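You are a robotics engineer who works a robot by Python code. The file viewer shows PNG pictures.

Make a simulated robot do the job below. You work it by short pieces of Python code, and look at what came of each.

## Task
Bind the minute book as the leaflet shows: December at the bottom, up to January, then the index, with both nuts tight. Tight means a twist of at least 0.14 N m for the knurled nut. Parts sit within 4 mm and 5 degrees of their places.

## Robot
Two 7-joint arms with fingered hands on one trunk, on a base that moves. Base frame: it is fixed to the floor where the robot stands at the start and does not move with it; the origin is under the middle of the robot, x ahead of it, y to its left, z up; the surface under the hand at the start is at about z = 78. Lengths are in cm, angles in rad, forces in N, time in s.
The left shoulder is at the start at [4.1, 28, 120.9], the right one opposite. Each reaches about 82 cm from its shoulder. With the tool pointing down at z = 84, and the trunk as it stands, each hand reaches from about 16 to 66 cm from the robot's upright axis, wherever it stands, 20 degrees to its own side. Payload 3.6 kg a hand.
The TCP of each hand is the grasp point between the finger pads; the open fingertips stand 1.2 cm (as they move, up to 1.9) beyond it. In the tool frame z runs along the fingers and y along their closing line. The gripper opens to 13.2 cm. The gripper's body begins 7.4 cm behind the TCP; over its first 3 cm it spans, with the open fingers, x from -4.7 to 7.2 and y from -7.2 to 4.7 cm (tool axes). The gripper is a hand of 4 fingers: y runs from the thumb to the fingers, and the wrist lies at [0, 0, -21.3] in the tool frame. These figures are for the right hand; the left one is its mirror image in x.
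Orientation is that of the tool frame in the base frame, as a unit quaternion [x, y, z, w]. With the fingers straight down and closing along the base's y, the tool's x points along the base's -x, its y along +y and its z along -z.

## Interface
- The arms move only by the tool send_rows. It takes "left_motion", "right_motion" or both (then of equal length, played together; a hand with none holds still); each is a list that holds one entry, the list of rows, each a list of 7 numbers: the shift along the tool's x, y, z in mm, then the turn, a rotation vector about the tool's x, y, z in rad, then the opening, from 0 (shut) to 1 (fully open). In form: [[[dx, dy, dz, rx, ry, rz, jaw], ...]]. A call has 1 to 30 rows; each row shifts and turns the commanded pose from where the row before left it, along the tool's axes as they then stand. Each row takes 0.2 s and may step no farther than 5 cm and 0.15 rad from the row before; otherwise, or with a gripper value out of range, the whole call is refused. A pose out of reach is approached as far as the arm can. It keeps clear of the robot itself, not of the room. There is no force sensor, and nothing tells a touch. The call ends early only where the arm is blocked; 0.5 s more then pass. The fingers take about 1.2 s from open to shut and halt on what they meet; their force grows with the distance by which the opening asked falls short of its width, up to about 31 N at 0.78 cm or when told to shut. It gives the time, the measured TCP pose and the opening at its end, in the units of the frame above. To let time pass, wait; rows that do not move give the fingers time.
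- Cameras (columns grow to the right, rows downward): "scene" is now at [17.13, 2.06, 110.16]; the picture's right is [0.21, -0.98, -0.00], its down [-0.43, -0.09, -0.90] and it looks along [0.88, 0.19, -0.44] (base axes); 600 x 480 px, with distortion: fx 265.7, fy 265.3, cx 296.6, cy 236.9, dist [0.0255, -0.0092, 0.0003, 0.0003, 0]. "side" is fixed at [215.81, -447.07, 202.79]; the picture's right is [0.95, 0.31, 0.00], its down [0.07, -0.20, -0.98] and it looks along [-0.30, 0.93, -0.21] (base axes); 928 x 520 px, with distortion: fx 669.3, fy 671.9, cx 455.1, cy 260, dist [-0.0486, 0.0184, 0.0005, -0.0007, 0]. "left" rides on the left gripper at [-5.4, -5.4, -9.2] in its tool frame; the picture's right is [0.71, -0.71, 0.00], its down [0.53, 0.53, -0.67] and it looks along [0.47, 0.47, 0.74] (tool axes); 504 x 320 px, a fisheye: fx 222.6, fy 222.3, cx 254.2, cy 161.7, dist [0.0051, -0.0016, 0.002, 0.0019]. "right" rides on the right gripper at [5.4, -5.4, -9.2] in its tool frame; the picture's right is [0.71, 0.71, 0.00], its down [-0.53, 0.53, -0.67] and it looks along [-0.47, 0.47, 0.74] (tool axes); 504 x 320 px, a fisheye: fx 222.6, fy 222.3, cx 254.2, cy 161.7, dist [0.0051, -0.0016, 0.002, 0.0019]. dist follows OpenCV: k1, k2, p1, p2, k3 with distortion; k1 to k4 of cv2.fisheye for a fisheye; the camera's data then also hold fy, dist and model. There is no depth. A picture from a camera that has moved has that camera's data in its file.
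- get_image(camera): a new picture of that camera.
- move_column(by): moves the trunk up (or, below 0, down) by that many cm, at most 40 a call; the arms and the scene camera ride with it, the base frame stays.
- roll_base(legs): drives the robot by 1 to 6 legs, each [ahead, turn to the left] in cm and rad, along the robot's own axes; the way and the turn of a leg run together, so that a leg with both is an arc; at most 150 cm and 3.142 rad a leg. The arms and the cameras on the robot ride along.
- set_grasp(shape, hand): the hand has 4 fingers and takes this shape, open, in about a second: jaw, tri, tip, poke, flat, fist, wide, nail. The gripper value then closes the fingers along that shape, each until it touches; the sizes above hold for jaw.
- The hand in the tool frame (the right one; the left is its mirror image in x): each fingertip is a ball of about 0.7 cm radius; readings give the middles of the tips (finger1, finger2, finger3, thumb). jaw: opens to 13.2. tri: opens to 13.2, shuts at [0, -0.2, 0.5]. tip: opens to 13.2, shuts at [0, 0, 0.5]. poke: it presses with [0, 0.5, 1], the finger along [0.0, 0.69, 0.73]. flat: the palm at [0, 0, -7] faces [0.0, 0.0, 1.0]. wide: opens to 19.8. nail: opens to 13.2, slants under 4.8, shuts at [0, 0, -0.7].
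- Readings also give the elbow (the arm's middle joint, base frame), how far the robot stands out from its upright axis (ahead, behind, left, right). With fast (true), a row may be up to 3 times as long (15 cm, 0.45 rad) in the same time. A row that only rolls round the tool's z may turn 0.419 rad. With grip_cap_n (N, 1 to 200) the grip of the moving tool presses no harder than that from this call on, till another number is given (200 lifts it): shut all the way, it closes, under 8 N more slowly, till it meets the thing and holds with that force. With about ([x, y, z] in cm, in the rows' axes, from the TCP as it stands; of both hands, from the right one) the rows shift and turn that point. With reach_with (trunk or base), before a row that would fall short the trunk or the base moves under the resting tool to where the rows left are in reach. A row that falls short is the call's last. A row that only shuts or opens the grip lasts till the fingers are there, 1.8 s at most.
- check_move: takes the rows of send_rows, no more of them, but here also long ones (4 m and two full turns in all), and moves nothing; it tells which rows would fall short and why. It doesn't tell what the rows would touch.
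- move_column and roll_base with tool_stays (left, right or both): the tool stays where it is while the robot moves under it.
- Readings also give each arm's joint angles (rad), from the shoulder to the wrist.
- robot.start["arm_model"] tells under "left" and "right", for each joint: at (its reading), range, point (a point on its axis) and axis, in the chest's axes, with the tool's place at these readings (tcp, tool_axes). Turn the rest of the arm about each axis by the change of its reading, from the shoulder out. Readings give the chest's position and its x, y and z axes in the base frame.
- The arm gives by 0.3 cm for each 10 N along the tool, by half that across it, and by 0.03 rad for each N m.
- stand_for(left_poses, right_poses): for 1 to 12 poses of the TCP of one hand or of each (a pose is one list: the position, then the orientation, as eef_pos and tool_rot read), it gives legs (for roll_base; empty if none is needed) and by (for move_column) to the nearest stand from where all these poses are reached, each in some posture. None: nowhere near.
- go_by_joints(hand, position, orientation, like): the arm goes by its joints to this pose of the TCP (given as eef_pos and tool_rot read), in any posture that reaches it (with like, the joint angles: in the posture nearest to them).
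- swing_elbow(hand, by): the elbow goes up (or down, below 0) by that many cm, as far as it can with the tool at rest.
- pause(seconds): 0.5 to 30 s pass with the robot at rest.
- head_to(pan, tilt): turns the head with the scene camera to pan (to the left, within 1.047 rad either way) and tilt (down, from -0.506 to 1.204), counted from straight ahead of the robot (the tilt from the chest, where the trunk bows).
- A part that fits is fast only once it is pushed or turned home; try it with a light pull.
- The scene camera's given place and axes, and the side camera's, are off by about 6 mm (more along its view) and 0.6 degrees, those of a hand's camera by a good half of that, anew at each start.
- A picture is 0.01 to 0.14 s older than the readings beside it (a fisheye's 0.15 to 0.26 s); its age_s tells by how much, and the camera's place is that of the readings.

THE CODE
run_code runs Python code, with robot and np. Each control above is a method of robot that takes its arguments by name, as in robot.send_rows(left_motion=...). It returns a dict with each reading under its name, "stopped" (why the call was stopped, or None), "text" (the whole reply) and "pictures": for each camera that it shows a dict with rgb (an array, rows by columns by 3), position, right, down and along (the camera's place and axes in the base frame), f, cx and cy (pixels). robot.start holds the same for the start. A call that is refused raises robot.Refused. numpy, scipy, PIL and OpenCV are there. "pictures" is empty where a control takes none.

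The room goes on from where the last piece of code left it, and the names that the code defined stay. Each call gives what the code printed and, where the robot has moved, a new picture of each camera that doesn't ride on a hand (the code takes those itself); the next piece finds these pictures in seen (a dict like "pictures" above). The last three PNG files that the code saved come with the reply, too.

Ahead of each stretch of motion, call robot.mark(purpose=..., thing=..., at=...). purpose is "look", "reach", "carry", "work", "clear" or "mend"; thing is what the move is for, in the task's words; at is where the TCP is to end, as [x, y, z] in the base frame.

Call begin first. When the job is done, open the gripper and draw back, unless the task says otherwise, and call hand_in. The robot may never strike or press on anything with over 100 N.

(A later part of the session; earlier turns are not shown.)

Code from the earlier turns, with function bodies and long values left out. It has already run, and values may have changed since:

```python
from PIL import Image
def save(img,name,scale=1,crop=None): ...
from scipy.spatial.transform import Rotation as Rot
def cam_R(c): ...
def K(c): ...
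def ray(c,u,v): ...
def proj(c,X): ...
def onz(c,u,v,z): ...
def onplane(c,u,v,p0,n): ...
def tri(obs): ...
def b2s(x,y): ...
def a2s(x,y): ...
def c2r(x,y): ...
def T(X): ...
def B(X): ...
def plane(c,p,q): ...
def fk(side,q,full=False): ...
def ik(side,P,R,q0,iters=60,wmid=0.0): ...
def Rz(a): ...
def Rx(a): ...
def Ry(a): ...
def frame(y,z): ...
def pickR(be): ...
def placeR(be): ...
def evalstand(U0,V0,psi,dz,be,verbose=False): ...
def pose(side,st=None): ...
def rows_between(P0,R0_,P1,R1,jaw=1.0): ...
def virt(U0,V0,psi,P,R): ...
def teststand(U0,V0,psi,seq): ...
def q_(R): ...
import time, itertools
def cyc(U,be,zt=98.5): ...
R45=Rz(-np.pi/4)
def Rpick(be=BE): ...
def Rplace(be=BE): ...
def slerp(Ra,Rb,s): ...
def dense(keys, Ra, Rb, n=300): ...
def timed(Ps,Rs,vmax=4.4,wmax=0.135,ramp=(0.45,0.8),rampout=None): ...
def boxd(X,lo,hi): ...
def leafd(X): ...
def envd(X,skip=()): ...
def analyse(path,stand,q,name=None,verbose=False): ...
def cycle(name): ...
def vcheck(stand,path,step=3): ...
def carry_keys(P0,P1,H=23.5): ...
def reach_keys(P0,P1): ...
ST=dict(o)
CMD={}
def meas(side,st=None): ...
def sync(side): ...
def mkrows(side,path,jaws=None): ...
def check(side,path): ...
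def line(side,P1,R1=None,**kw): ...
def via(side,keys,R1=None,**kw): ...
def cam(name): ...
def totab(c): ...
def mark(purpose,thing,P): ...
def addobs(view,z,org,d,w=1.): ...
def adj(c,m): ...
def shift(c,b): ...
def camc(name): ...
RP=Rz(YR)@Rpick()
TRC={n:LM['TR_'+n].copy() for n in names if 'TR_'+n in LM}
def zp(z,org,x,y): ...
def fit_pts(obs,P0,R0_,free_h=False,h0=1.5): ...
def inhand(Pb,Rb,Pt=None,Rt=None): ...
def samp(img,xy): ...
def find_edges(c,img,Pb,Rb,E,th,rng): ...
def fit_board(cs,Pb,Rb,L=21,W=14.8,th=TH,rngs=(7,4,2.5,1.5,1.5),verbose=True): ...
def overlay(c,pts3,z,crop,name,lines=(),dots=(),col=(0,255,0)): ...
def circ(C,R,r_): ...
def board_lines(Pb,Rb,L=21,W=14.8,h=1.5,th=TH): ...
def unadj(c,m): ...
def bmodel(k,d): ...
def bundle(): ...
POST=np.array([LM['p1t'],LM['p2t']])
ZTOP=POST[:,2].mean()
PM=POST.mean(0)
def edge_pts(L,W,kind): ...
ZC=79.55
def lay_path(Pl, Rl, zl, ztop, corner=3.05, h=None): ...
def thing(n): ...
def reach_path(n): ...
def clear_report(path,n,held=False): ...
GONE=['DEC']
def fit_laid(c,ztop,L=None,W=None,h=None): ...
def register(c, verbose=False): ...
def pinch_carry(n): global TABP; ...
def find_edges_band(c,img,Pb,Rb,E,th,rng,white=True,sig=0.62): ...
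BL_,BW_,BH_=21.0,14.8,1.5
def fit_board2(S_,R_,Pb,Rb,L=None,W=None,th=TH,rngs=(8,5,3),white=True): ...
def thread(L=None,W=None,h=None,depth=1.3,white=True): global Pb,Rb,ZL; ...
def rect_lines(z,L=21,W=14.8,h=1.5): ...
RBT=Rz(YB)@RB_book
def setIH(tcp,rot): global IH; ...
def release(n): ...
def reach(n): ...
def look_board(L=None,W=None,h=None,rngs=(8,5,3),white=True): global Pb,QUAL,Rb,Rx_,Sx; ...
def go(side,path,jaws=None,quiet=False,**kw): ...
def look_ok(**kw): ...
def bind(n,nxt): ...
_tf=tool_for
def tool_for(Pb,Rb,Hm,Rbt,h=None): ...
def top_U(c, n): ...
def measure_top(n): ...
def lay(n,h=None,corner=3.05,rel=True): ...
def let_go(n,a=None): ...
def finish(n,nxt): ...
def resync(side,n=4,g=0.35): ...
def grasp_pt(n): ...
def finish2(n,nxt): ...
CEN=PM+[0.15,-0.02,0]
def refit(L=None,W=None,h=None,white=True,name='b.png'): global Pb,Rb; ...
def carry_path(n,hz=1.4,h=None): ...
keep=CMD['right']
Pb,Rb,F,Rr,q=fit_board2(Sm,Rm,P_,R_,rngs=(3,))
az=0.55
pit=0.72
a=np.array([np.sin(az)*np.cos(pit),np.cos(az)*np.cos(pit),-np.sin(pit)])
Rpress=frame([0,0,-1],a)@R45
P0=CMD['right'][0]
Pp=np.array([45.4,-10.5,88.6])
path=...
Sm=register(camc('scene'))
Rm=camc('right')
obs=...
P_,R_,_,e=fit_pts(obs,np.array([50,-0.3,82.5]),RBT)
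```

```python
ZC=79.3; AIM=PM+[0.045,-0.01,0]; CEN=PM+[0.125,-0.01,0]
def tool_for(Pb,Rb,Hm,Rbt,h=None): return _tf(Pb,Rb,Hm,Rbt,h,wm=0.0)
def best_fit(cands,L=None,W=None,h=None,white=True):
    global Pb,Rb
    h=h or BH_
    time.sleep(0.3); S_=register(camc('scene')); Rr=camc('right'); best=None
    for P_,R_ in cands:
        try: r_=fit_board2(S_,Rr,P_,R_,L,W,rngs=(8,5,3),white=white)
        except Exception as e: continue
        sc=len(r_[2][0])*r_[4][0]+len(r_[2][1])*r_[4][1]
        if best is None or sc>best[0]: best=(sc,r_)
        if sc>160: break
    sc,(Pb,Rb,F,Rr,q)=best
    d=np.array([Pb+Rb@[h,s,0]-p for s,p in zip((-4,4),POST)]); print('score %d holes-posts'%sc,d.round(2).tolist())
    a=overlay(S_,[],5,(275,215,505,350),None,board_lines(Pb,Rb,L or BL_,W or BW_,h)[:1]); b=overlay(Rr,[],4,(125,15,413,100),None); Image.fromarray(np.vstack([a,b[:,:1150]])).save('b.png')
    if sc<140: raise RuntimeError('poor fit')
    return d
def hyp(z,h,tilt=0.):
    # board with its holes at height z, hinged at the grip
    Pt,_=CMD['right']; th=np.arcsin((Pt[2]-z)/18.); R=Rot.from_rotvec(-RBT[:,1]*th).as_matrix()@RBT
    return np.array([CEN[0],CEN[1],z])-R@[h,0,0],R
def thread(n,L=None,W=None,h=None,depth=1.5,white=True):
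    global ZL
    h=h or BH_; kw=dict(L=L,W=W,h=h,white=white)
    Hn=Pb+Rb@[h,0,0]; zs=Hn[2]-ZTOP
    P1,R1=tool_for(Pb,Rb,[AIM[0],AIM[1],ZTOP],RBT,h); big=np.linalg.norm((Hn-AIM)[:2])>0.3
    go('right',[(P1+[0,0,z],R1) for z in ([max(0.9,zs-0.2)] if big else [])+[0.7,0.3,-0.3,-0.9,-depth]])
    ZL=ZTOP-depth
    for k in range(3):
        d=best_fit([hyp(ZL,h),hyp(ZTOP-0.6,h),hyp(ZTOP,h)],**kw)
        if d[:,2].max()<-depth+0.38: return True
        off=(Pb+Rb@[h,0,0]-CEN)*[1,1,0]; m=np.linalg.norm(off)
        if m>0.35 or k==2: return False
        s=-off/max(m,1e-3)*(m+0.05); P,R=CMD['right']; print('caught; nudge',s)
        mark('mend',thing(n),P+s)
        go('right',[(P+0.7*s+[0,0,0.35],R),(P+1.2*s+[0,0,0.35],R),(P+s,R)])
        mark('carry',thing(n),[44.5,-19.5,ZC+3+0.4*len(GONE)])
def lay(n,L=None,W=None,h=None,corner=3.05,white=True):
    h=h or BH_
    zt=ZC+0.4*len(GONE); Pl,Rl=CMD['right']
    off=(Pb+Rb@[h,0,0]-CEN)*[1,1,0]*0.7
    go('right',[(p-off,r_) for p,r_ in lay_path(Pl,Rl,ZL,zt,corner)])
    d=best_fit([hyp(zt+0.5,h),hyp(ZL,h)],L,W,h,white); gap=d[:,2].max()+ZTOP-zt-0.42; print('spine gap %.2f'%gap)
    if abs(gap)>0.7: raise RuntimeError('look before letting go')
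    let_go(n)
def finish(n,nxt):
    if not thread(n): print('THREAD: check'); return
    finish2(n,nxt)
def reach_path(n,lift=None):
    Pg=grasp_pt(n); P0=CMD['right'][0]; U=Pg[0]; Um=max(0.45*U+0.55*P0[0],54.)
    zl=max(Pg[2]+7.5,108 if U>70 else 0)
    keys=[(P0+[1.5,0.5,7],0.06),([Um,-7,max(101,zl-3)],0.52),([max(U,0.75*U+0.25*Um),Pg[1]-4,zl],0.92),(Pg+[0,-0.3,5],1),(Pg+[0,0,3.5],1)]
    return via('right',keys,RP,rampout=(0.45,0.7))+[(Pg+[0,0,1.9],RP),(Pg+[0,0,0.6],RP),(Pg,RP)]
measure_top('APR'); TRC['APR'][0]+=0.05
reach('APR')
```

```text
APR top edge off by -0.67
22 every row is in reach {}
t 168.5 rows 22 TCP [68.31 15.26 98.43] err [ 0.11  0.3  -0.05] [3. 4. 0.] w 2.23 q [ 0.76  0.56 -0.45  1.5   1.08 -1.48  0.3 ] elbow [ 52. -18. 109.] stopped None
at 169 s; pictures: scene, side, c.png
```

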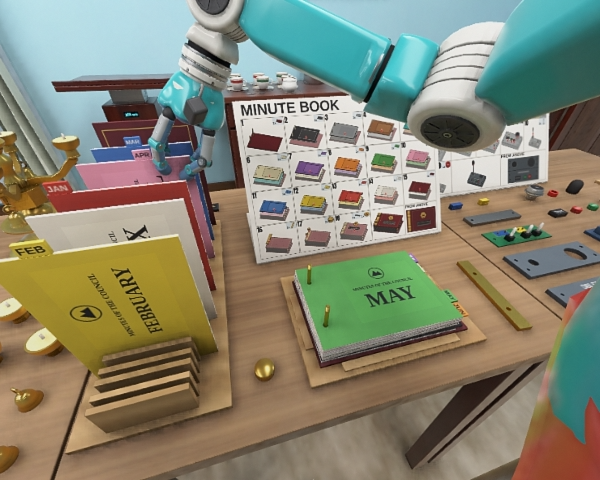

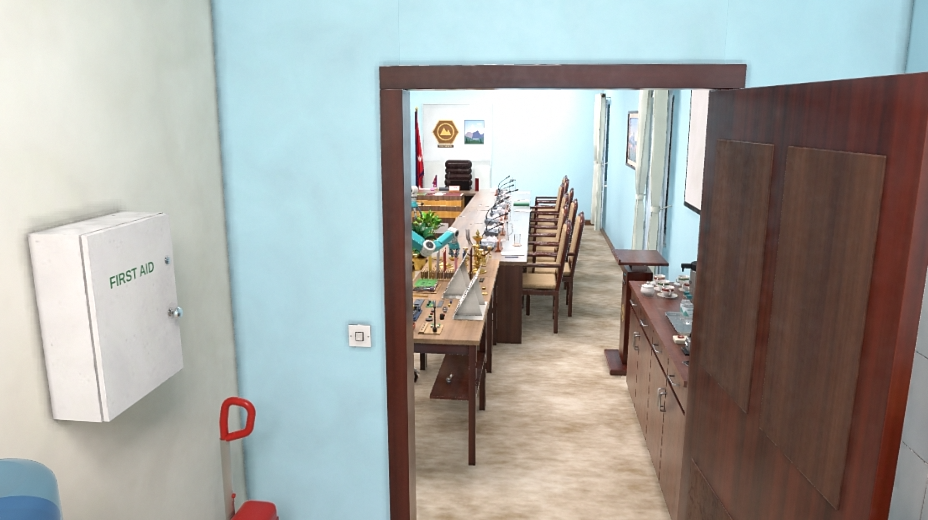

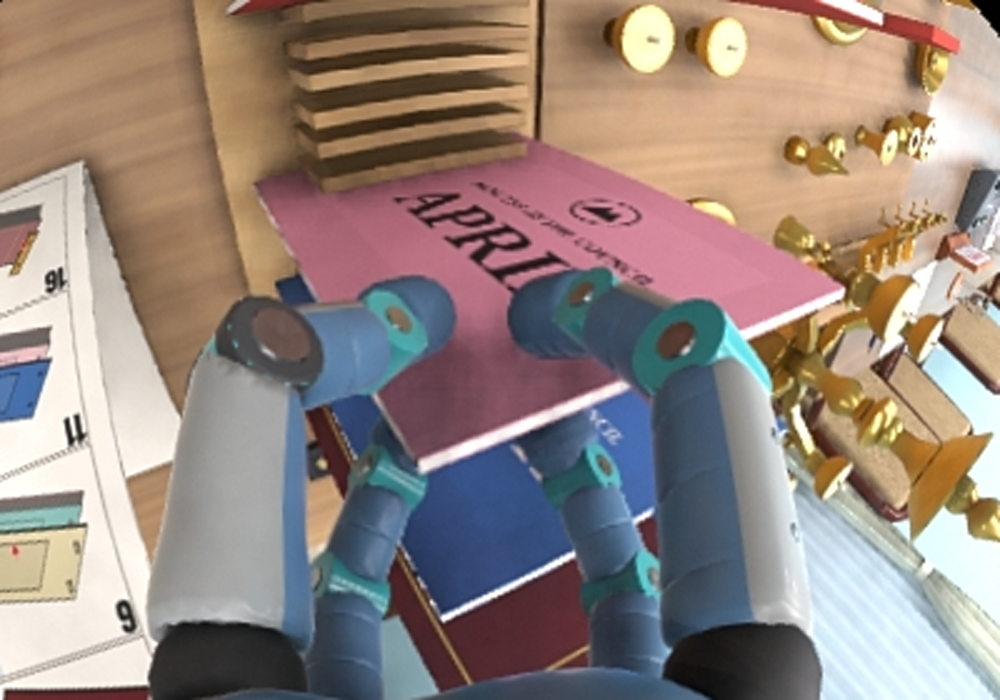

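```python
bind('APR','MAR')
```

```text
26 every row is in reach {'h_rack': 2.3, 'b_table': 1.3, 'b_posts': 1.1, 'b_rack': 2.0}
width 0.6
t 176.9 rows 26 TCP [ 44.32 -19.91  88.29] err [ 0.02 -0.11 -0.01] [-2.  7.  3.] w 0.61 q [-0.68  0.02  0.61  1.73  2.04 -1.39  0.44] elbow [  9. -26. 101.] stopped None
edge pts [98, 97] inliers 0.98 0.97 hand cam slack [-0.   -0.04  0.04] [-0.89 -0.73 -1.27] bias [0.01 0.08]
TCP in board [19.4  -5.43 -0.05] board rot vs nominal (about t,p,n) deg [-0.26  1.69  3.88]
holes-posts [[-0.12, -0.15, 1.37], [-0.1, -0.21, 1.36]]
t 178.5 rows 5 TCP [ 44.55 -19.67  85.39] err [ 0.03 -0.02  0.03] [5. 4. 0.] w 0.51 q [-0.62  0.02  0.6   1.6   2.04 -1.42  0.36] elbow [ 10. -26. 100.] stopped None
edge pts [97, 98] inliers 1.00 0.97 hand cam slack [ 0.   -0.07  0.04] [ 0.53  0.08 -0.6 ] bias [0.1  0.12]
score 192 holes-posts [[0.17, 0.09, -0.83], [0.19, 0.02, -0.81]]
caught; nudge [-0.09 -0.1   0.  ]
t 179.5 rows 3 TCP [ 44.49 -19.7   85.29] err [ 0.06  0.05 -0.07] [-3. -1. -1.] w 0.52 q [-0.63  0.02  0.6   1.6   2.04 -1.42  0.35] elbow [ 10. -26. 100.] stopped None
edge pts [98, 96] inliers 1.00 0.97 hand cam slack [ 0.   -0.08  0.04] [-0.25 -0.63 -0.25] bias [0.03 0.16]
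score 191 holes-posts [[0.19, 0.05, -1.56], [0.21, -0.08, -1.57]]
t 180.6 rows 3 TCP [ 44.44 -19.42  85.45] err [ 0.05  0.14 -0.1 ] [ 1.  1. -0.] w 0.52 q [-0.68  0.02  0.59  1.73  1.93 -1.33  0.37] elbow [  9. -26. 101.] stopped None
edge pts [97, 96] inliers 0.96 0.97 hand cam slack [ 0.03 -0.05  0.03] [2.   0.21 0.82] bias [-0.01  0.06]
score 186 holes-posts [[0.04, 0.01, -3.81], [0.06, -0.08, -3.78]]
spine gap 0.21
t 183.6 rows 5 TCP [ 44.15 -23.72  84.83] err [-0.03  0.08 -0.22] [ 1.  1. -0.] w 2.17 q [-0.66  0.09  0.65  1.6   2.   -1.4   0.33] elbow [ 10. -28. 101.] stopped None
MAR top edge off by -0.10
at 184 s; pictures: scene, side, a.png, b.png, c.png
```

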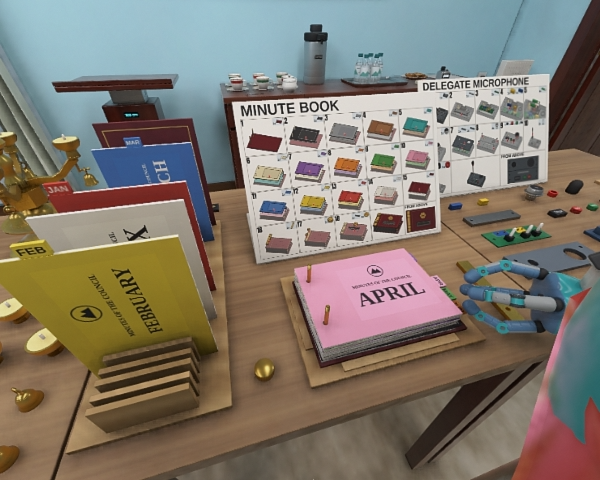

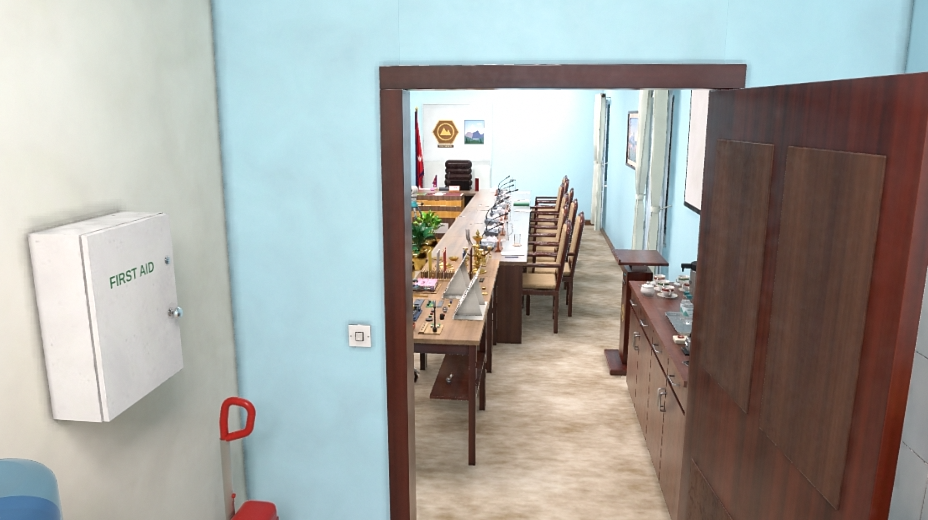

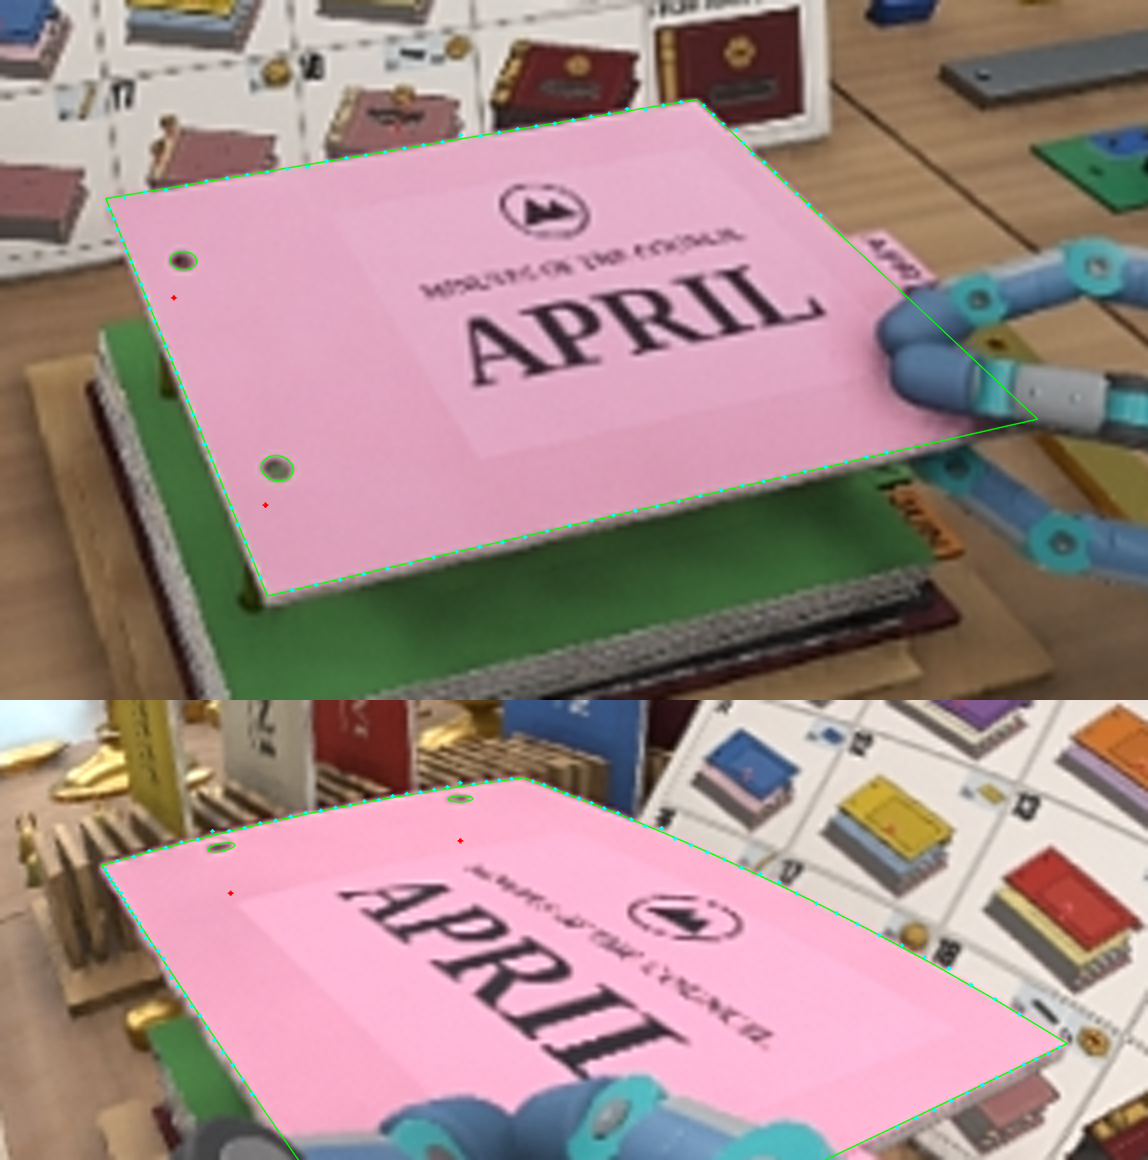

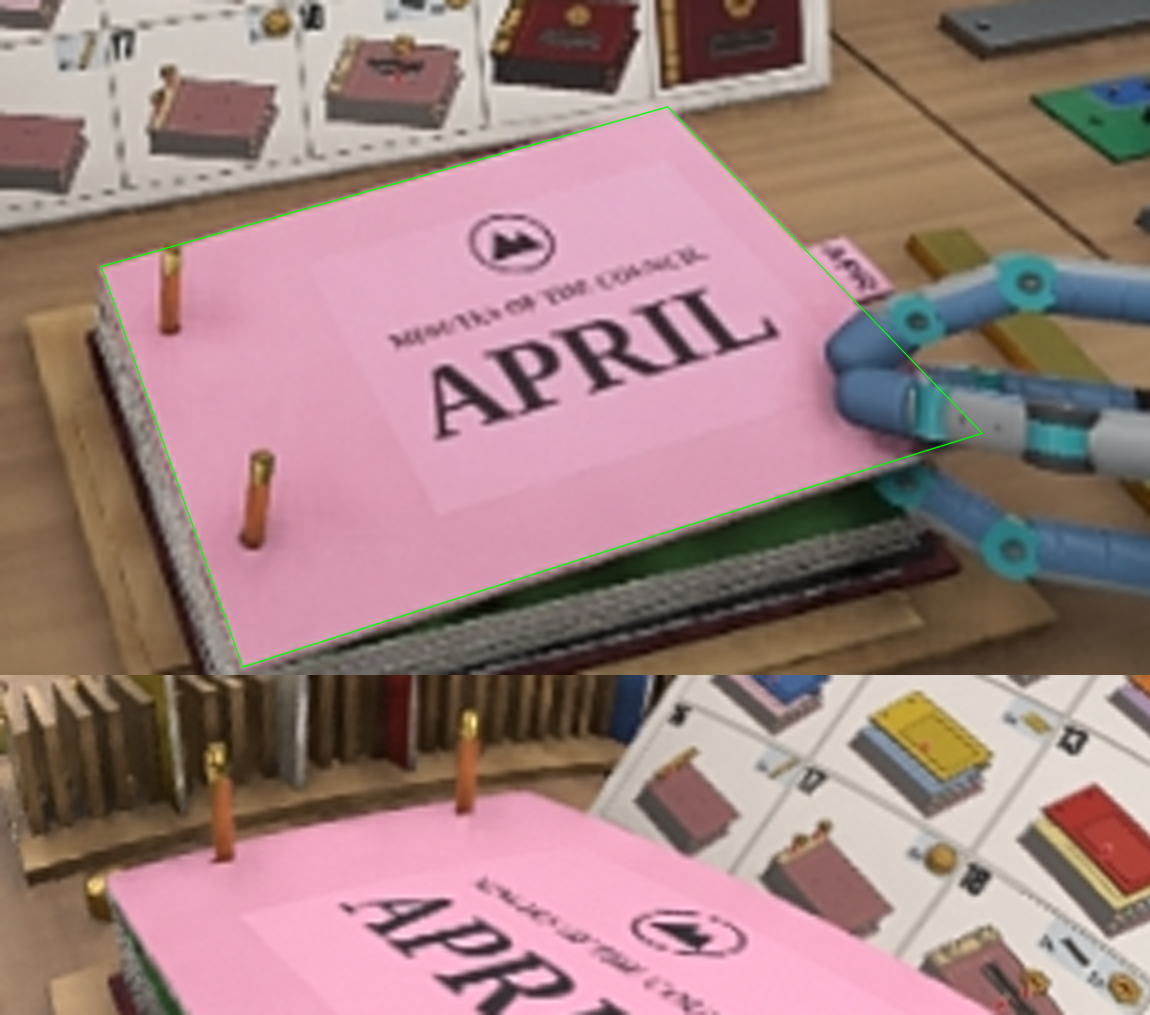

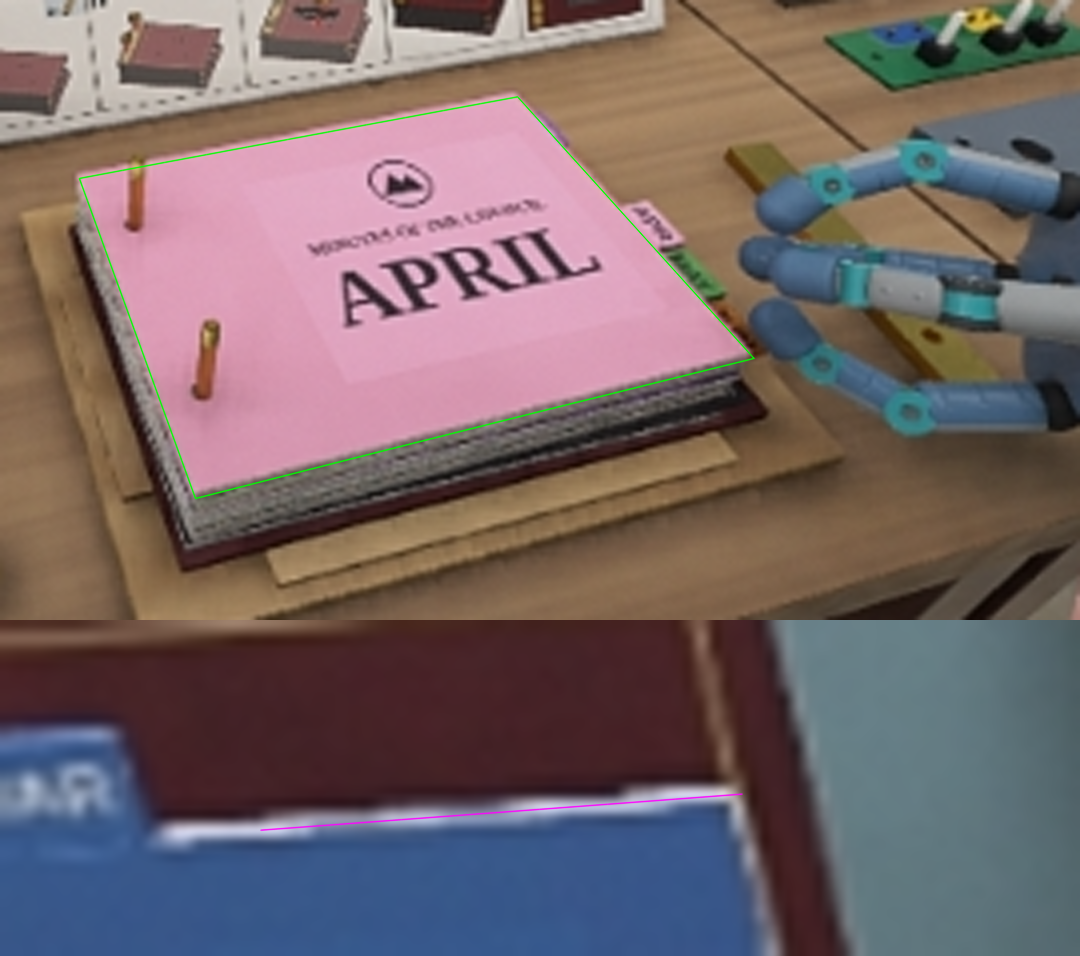

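```python
AIM=PM+[0.025,-0.015,0]
reach('MAR')
```

```text
23 every row is in reach {}
t 189.4 rows 23 TCP [74.53 15.01 98.58] err [0.01 0.09 0.1 ] [ 1.  0. -1.] w 2.17 q [ 0.9   0.54 -0.46  1.17  1.15 -1.41  0.1 ] elbow [ 54. -15. 113.] stopped None
at 189 s; pictures: scene, side, c.png
```

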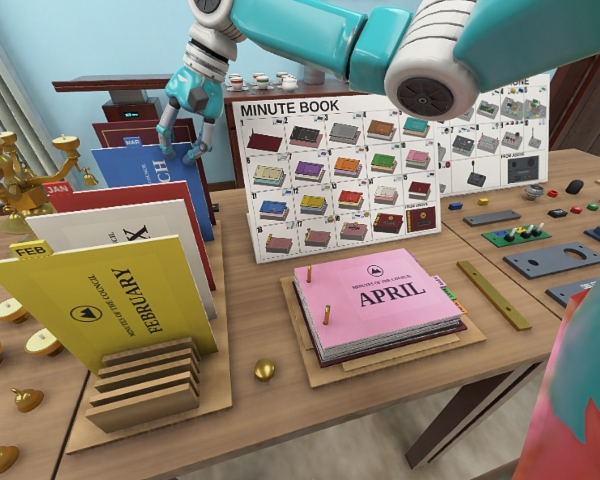

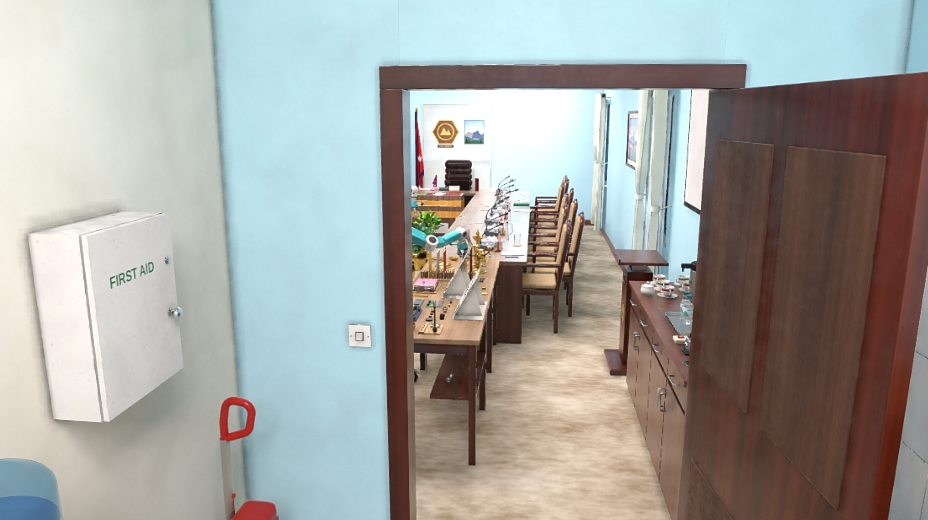

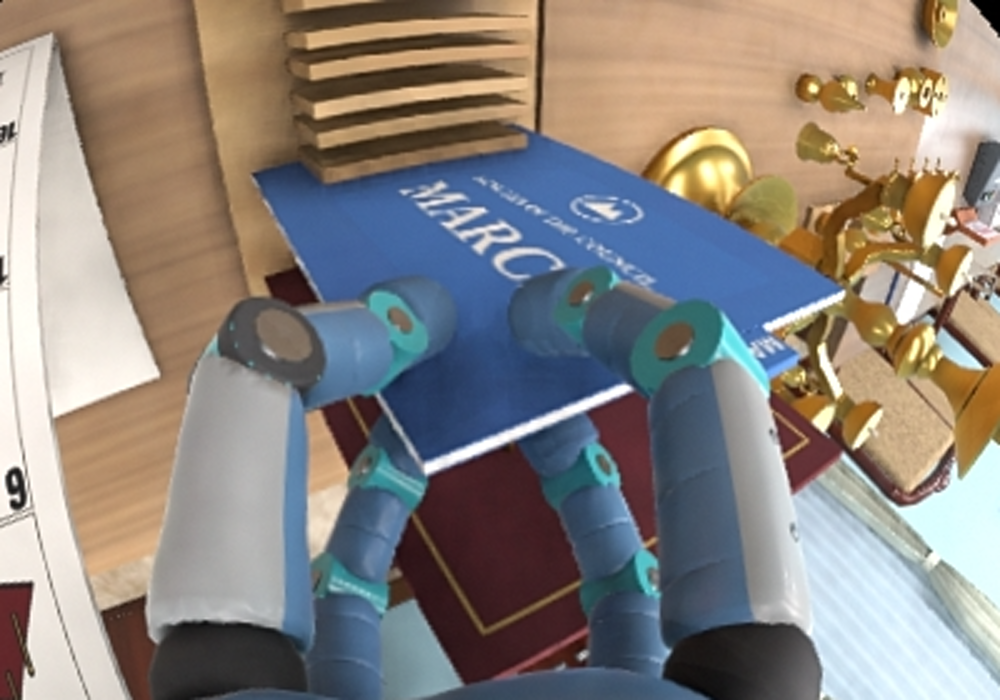

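```python
REF={}
def pose_at(z,zmin,xy=(0,0,0)):
    arm,Rl=REF['arm'],REF['R']; Lh=abs(arm@RBT[:,0])
    th=np.arcsin(max(0,zmin-z-arm[2])/Lh); D=Rot.from_rotvec(-RBT[:,1]*th).as_matrix()
    return np.array([AIM[0],AIM[1],z])+REF['off']+np.array(xy,float)+D@arm,D@Rl
def thread(n,L=None,W=None,h=None,depth=1.5,white=True):
    global ZL
    h=h or BH_; kw=dict(L=L,W=W,h=h,white=white); zt=ZC+0.4*len(GONE); zm=zt+2.75
    Hn=Pb+Rb@[h,0,0]; zs=Hn[2]-ZTOP; H0=np.array([AIM[0],AIM[1],ZTOP])
    P1,R1=tool_for(Pb,Rb,H0,RBT,h); REF.update(arm=P1-H0,R=R1,off=np.zeros(3)); big=np.linalg.norm((Hn-AIM)[:2])>0.3
    go('right',[pose_at(ZTOP+z,zm) for z in ([max(0.9,zs-0.2)] if big else [])+[0.7,0.3,-0.3,-0.9,-depth]])
    ZL=ZTOP-depth
    for k in range(3):
        d=best_fit([hyp(ZL,h),hyp(ZTOP-0.6,h),hyp(ZTOP,h)],**kw)
        if d[:,2].max()<-depth+0.38: return True
        off=(Pb+Rb@[h,0,0]-CEN)*[1,1,0]; m=np.linalg.norm(off)
        if m>0.35 or k==2: return False
        s=-off/max(m,1e-3)*(m+0.05); print('caught; nudge',s)
        mark('mend',thing(n),CMD['right'][0]+s)
        go('right',[pose_at(ZL+0.35,zm,0.7*s),pose_at(ZL+0.35,zm,1.2*s),pose_at(ZL,zm,s)]); REF['off']=REF['off']+s
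        mark('carry',thing(n),[44.5,-19.5,zt+3])
def lay(n,L=None,W=None,h=None,corner=3.05,white=True):
    h=h or BH_
    zt=ZC+0.4*len(GONE); z1=zt+0.5
    REF['off']=REF['off']-(Pb+Rb@[h,0,0]-CEN)*[1,1,0]*0.6
    N=max(1,int(np.ceil((ZL-z1)/1.0))); z0=CMD['right'][0][2]
    go('right',[pose_at(ZL+(z1-ZL)*i/N,z0+(zt+corner-z0)*i/N) for i in range(1,N+1)])
    d=best_fit([hyp(z1,h),hyp(ZL,h)],L,W,h,white); gap=d[:,2].max()+ZTOP-z1; print('spine gap %.2f'%gap)
    if abs(gap)>0.6: raise RuntimeError('look before letting go')
    let_go(n)
bind('MAR','FEB')
```

```text
26 every row is in reach {'h_rack': 1.8, 'b_table': 1.4, 'b_posts': 1.1, 'b_rack': 2.3}
width 0.52
t 196.3 rows 26 TCP [ 44.09 -19.66  88.19] err [-0.19  0.14 -0.11] [-3.  1. -2.] w 0.58 q [-0.64 -0.05  0.69  1.73  1.98 -1.46  0.47] elbow [  9. -24. 100.] stopped None
edge pts [94, 93] inliers 0.99 0.97 hand cam slack [ 0.08 -0.07 -0.07] [2.38 1.78 0.23] bias [-0.02 -0.15]
TCP in board [19.63 -5.35  0.03] board rot vs nominal (about t,p,n) deg [-0.52  1.98  4.56]
holes-posts [[-0.43, 0.1, 1.38], [-0.41, 0.13, 1.34]]
t 198.8 rows 6 TCP [ 44.52 -19.86  85.51] err [-0.06  0.03 -0.14] [ 3.  5. -4.] w 0.57 q [-0.6  -0.04  0.69  1.62  1.97 -1.47  0.39] elbow [ 11. -24.  99.] stopped None
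edge pts [94, 93] inliers 1.00 0.98 hand cam slack [ 0.04 -0.11  0.03] [3.06 0.85 0.82] bias [-0.01  0.12]
score 185 holes-posts [[0.09, -0.03, -1.41], [0.11, -0.08, -1.44]]
t 199.9 rows 3 TCP [ 44.63 -19.61  85.72] err [ 0.03  0.08 -0.23] [4. 4. 0.] w 0.57 q [-0.64 -0.05  0.68  1.74  1.87 -1.4   0.41] elbow [  9. -24. 100.] stopped None
edge pts [92, 92] inliers 0.98 0.98 hand cam slack [-0.02 -0.07  0.05] [ 1.32 -1.46 -0.41] bias [0.02 0.14]
score 180 holes-posts [[0.14, -0.0, -3.41], [0.16, -0.06, -3.44]]
spine gap 0.09
t 202.2 rows 5 TCP [ 44.32 -23.91  85.43] err [-0.07  0.02 -0.02] [0. 1. 1.] w 2.09 q [-0.62  0.04  0.74  1.62  1.94 -1.46  0.37] elbow [ 10. -27. 100.] stopped None
FEB top edge off by -0.40
at 202 s; pictures: scene, side, a.png, b.png, c.png
```

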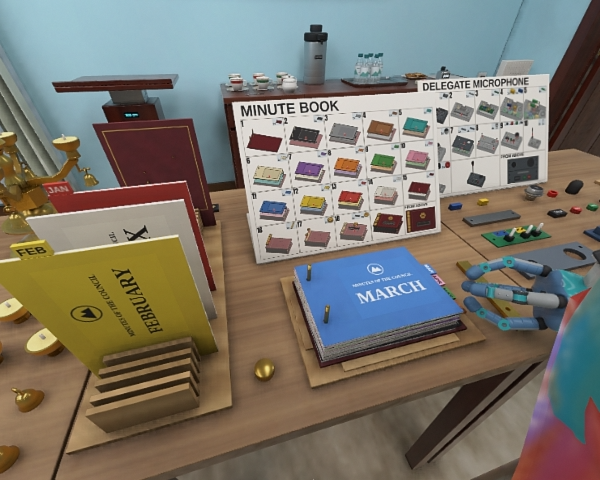

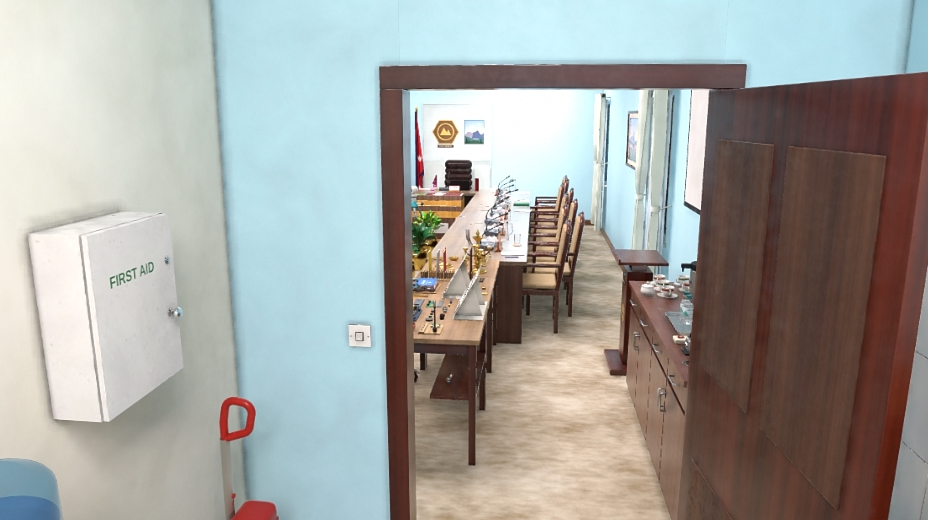

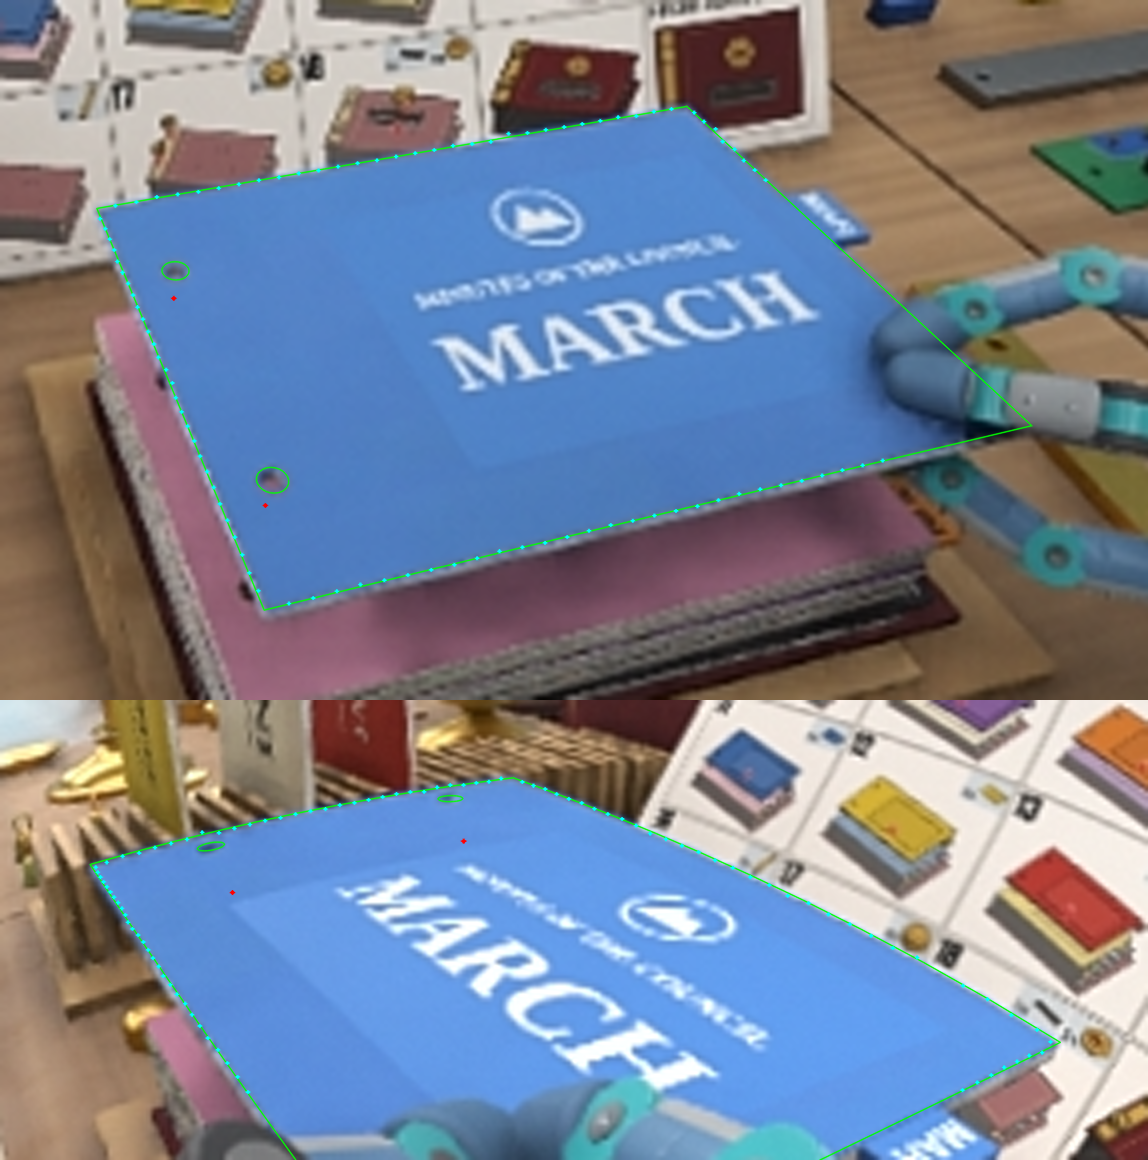

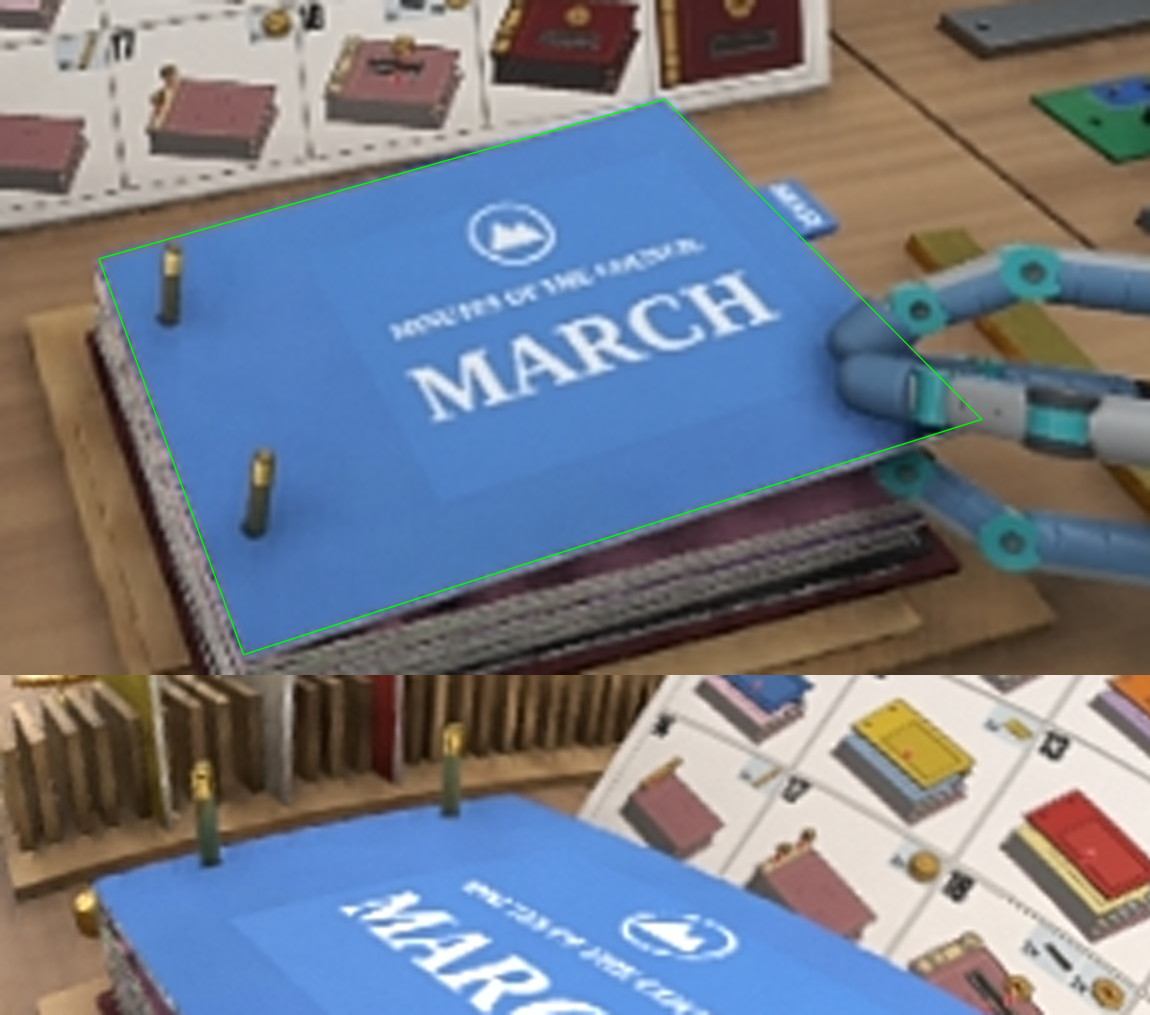

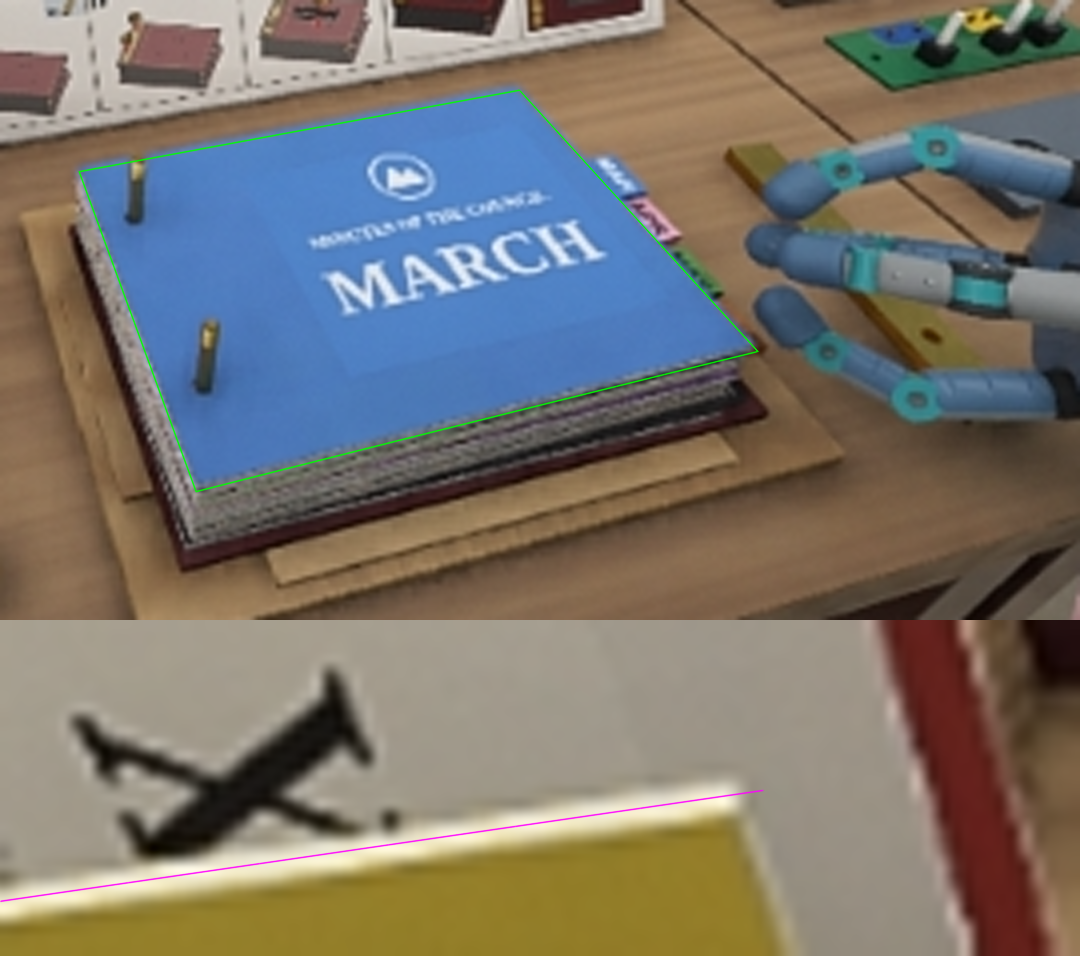

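```python
ZC=79.36
reach('FEB')
```

```text
22 every row is in reach {}
t 207.0 rows 22 TCP [48.08 15.26 98.33] err [-0.04  0.15 -0.15] [-1. -0.  4.] w 2.07 q [ 0.53  0.53 -0.65  2.2   0.86 -1.61  0.85] elbow [ 47. -21. 104.] stopped None
at 207 s; pictures: scene, side, c.png
```

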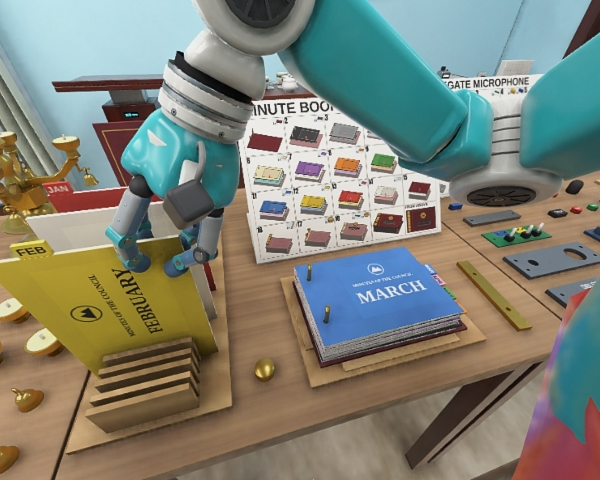

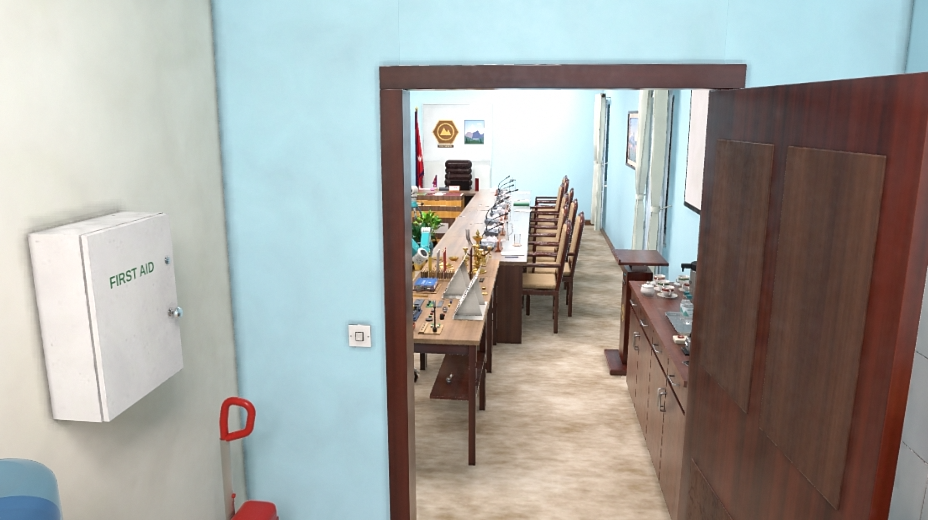

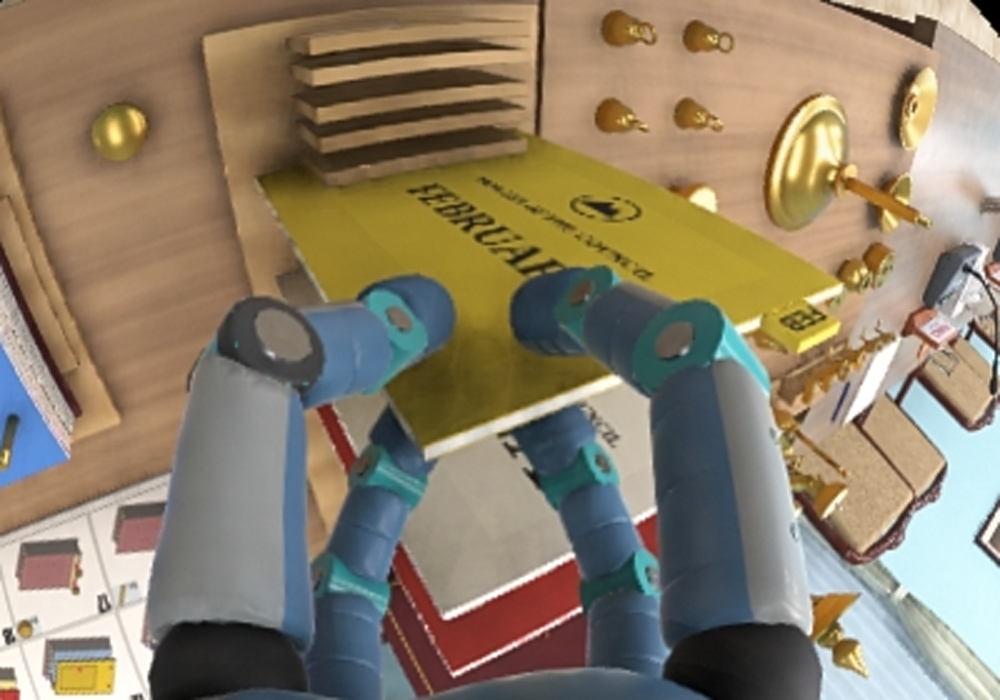

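```python
bind('FEB','JAN')
```

```text
26 every row is in reach {'h_rack': 2.1, 'b_table': 1.3, 'b_posts': 1.1, 'b_rack': 2.9}
width 0.48
t 213.8 rows 26 TCP [ 44.23 -19.66  88.33] err [-0.06  0.15  0.03] [ 2. -3. -1.] w 0.57 q [-0.68  0.01  0.61  1.73  2.05 -1.39  0.44] elbow [  9. -26. 101.] stopped None
edge pts [90, 89] inliers 1.00 0.98 hand cam slack [ 0.05 -0.07 -0.01] [ 0.69  0.9  -1.99] bias [ 0.06 -0.03]
TCP in board [19.47 -5.51 -0.04] board rot vs nominal (about t,p,n) deg [-0.08  2.1   4.64]
holes-posts [[-0.3, -0.06, 1.5], [-0.27, -0.02, 1.52]]
t 215.5 rows 6 TCP [ 44.34 -19.74  86.  ] err [-0.08 -0.03 -0.11] [-0. -0.  0.] w 0.54 q [-0.66  0.01  0.6   1.68  2.01 -1.38  0.38] elbow [  9. -26. 101.] stopped None
edge pts [90, 88] inliers 1.00 0.99 hand cam slack [ 0.08 -0.09 -0.01] [ 1.72  1.31 -0.49] bias [-0.03 -0.03]
score 177 holes-posts [[0.04, -0.04, -1.58], [0.06, -0.08, -1.58]]
t 216.4 rows 2 TCP [ 44.48 -19.39  86.53] err [0.01 0.12 0.12] [-4.  0. -2.] w 0.54 q [-0.7   0.01  0.59  1.78  1.93 -1.31  0.4 ] elbow [  8. -26. 101.] stopped None
edge pts [89, 87] inliers 0.98 0.99 hand cam slack [ 0.01 -0.    0.01] [ 0.12 -0.19  0.12] bias [-0.02 -0.01]
score 173 holes-posts [[0.21, -0.08, -3.1], [0.23, -0.13, -3.07]]
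spine gap -0.03
t 218.8 rows 5 TCP [ 44.22 -23.6   86.06] err [-0.03  0.17  0.15] [-0. -4.  1.] w 2.25 q [-0.68  0.08  0.65  1.66  2.   -1.39  0.36] elbow [  9. -28. 101.] stopped None
JAN top edge off by -0.53
at 219 s; pictures: scene, side, a.png, b.png, c.png
```

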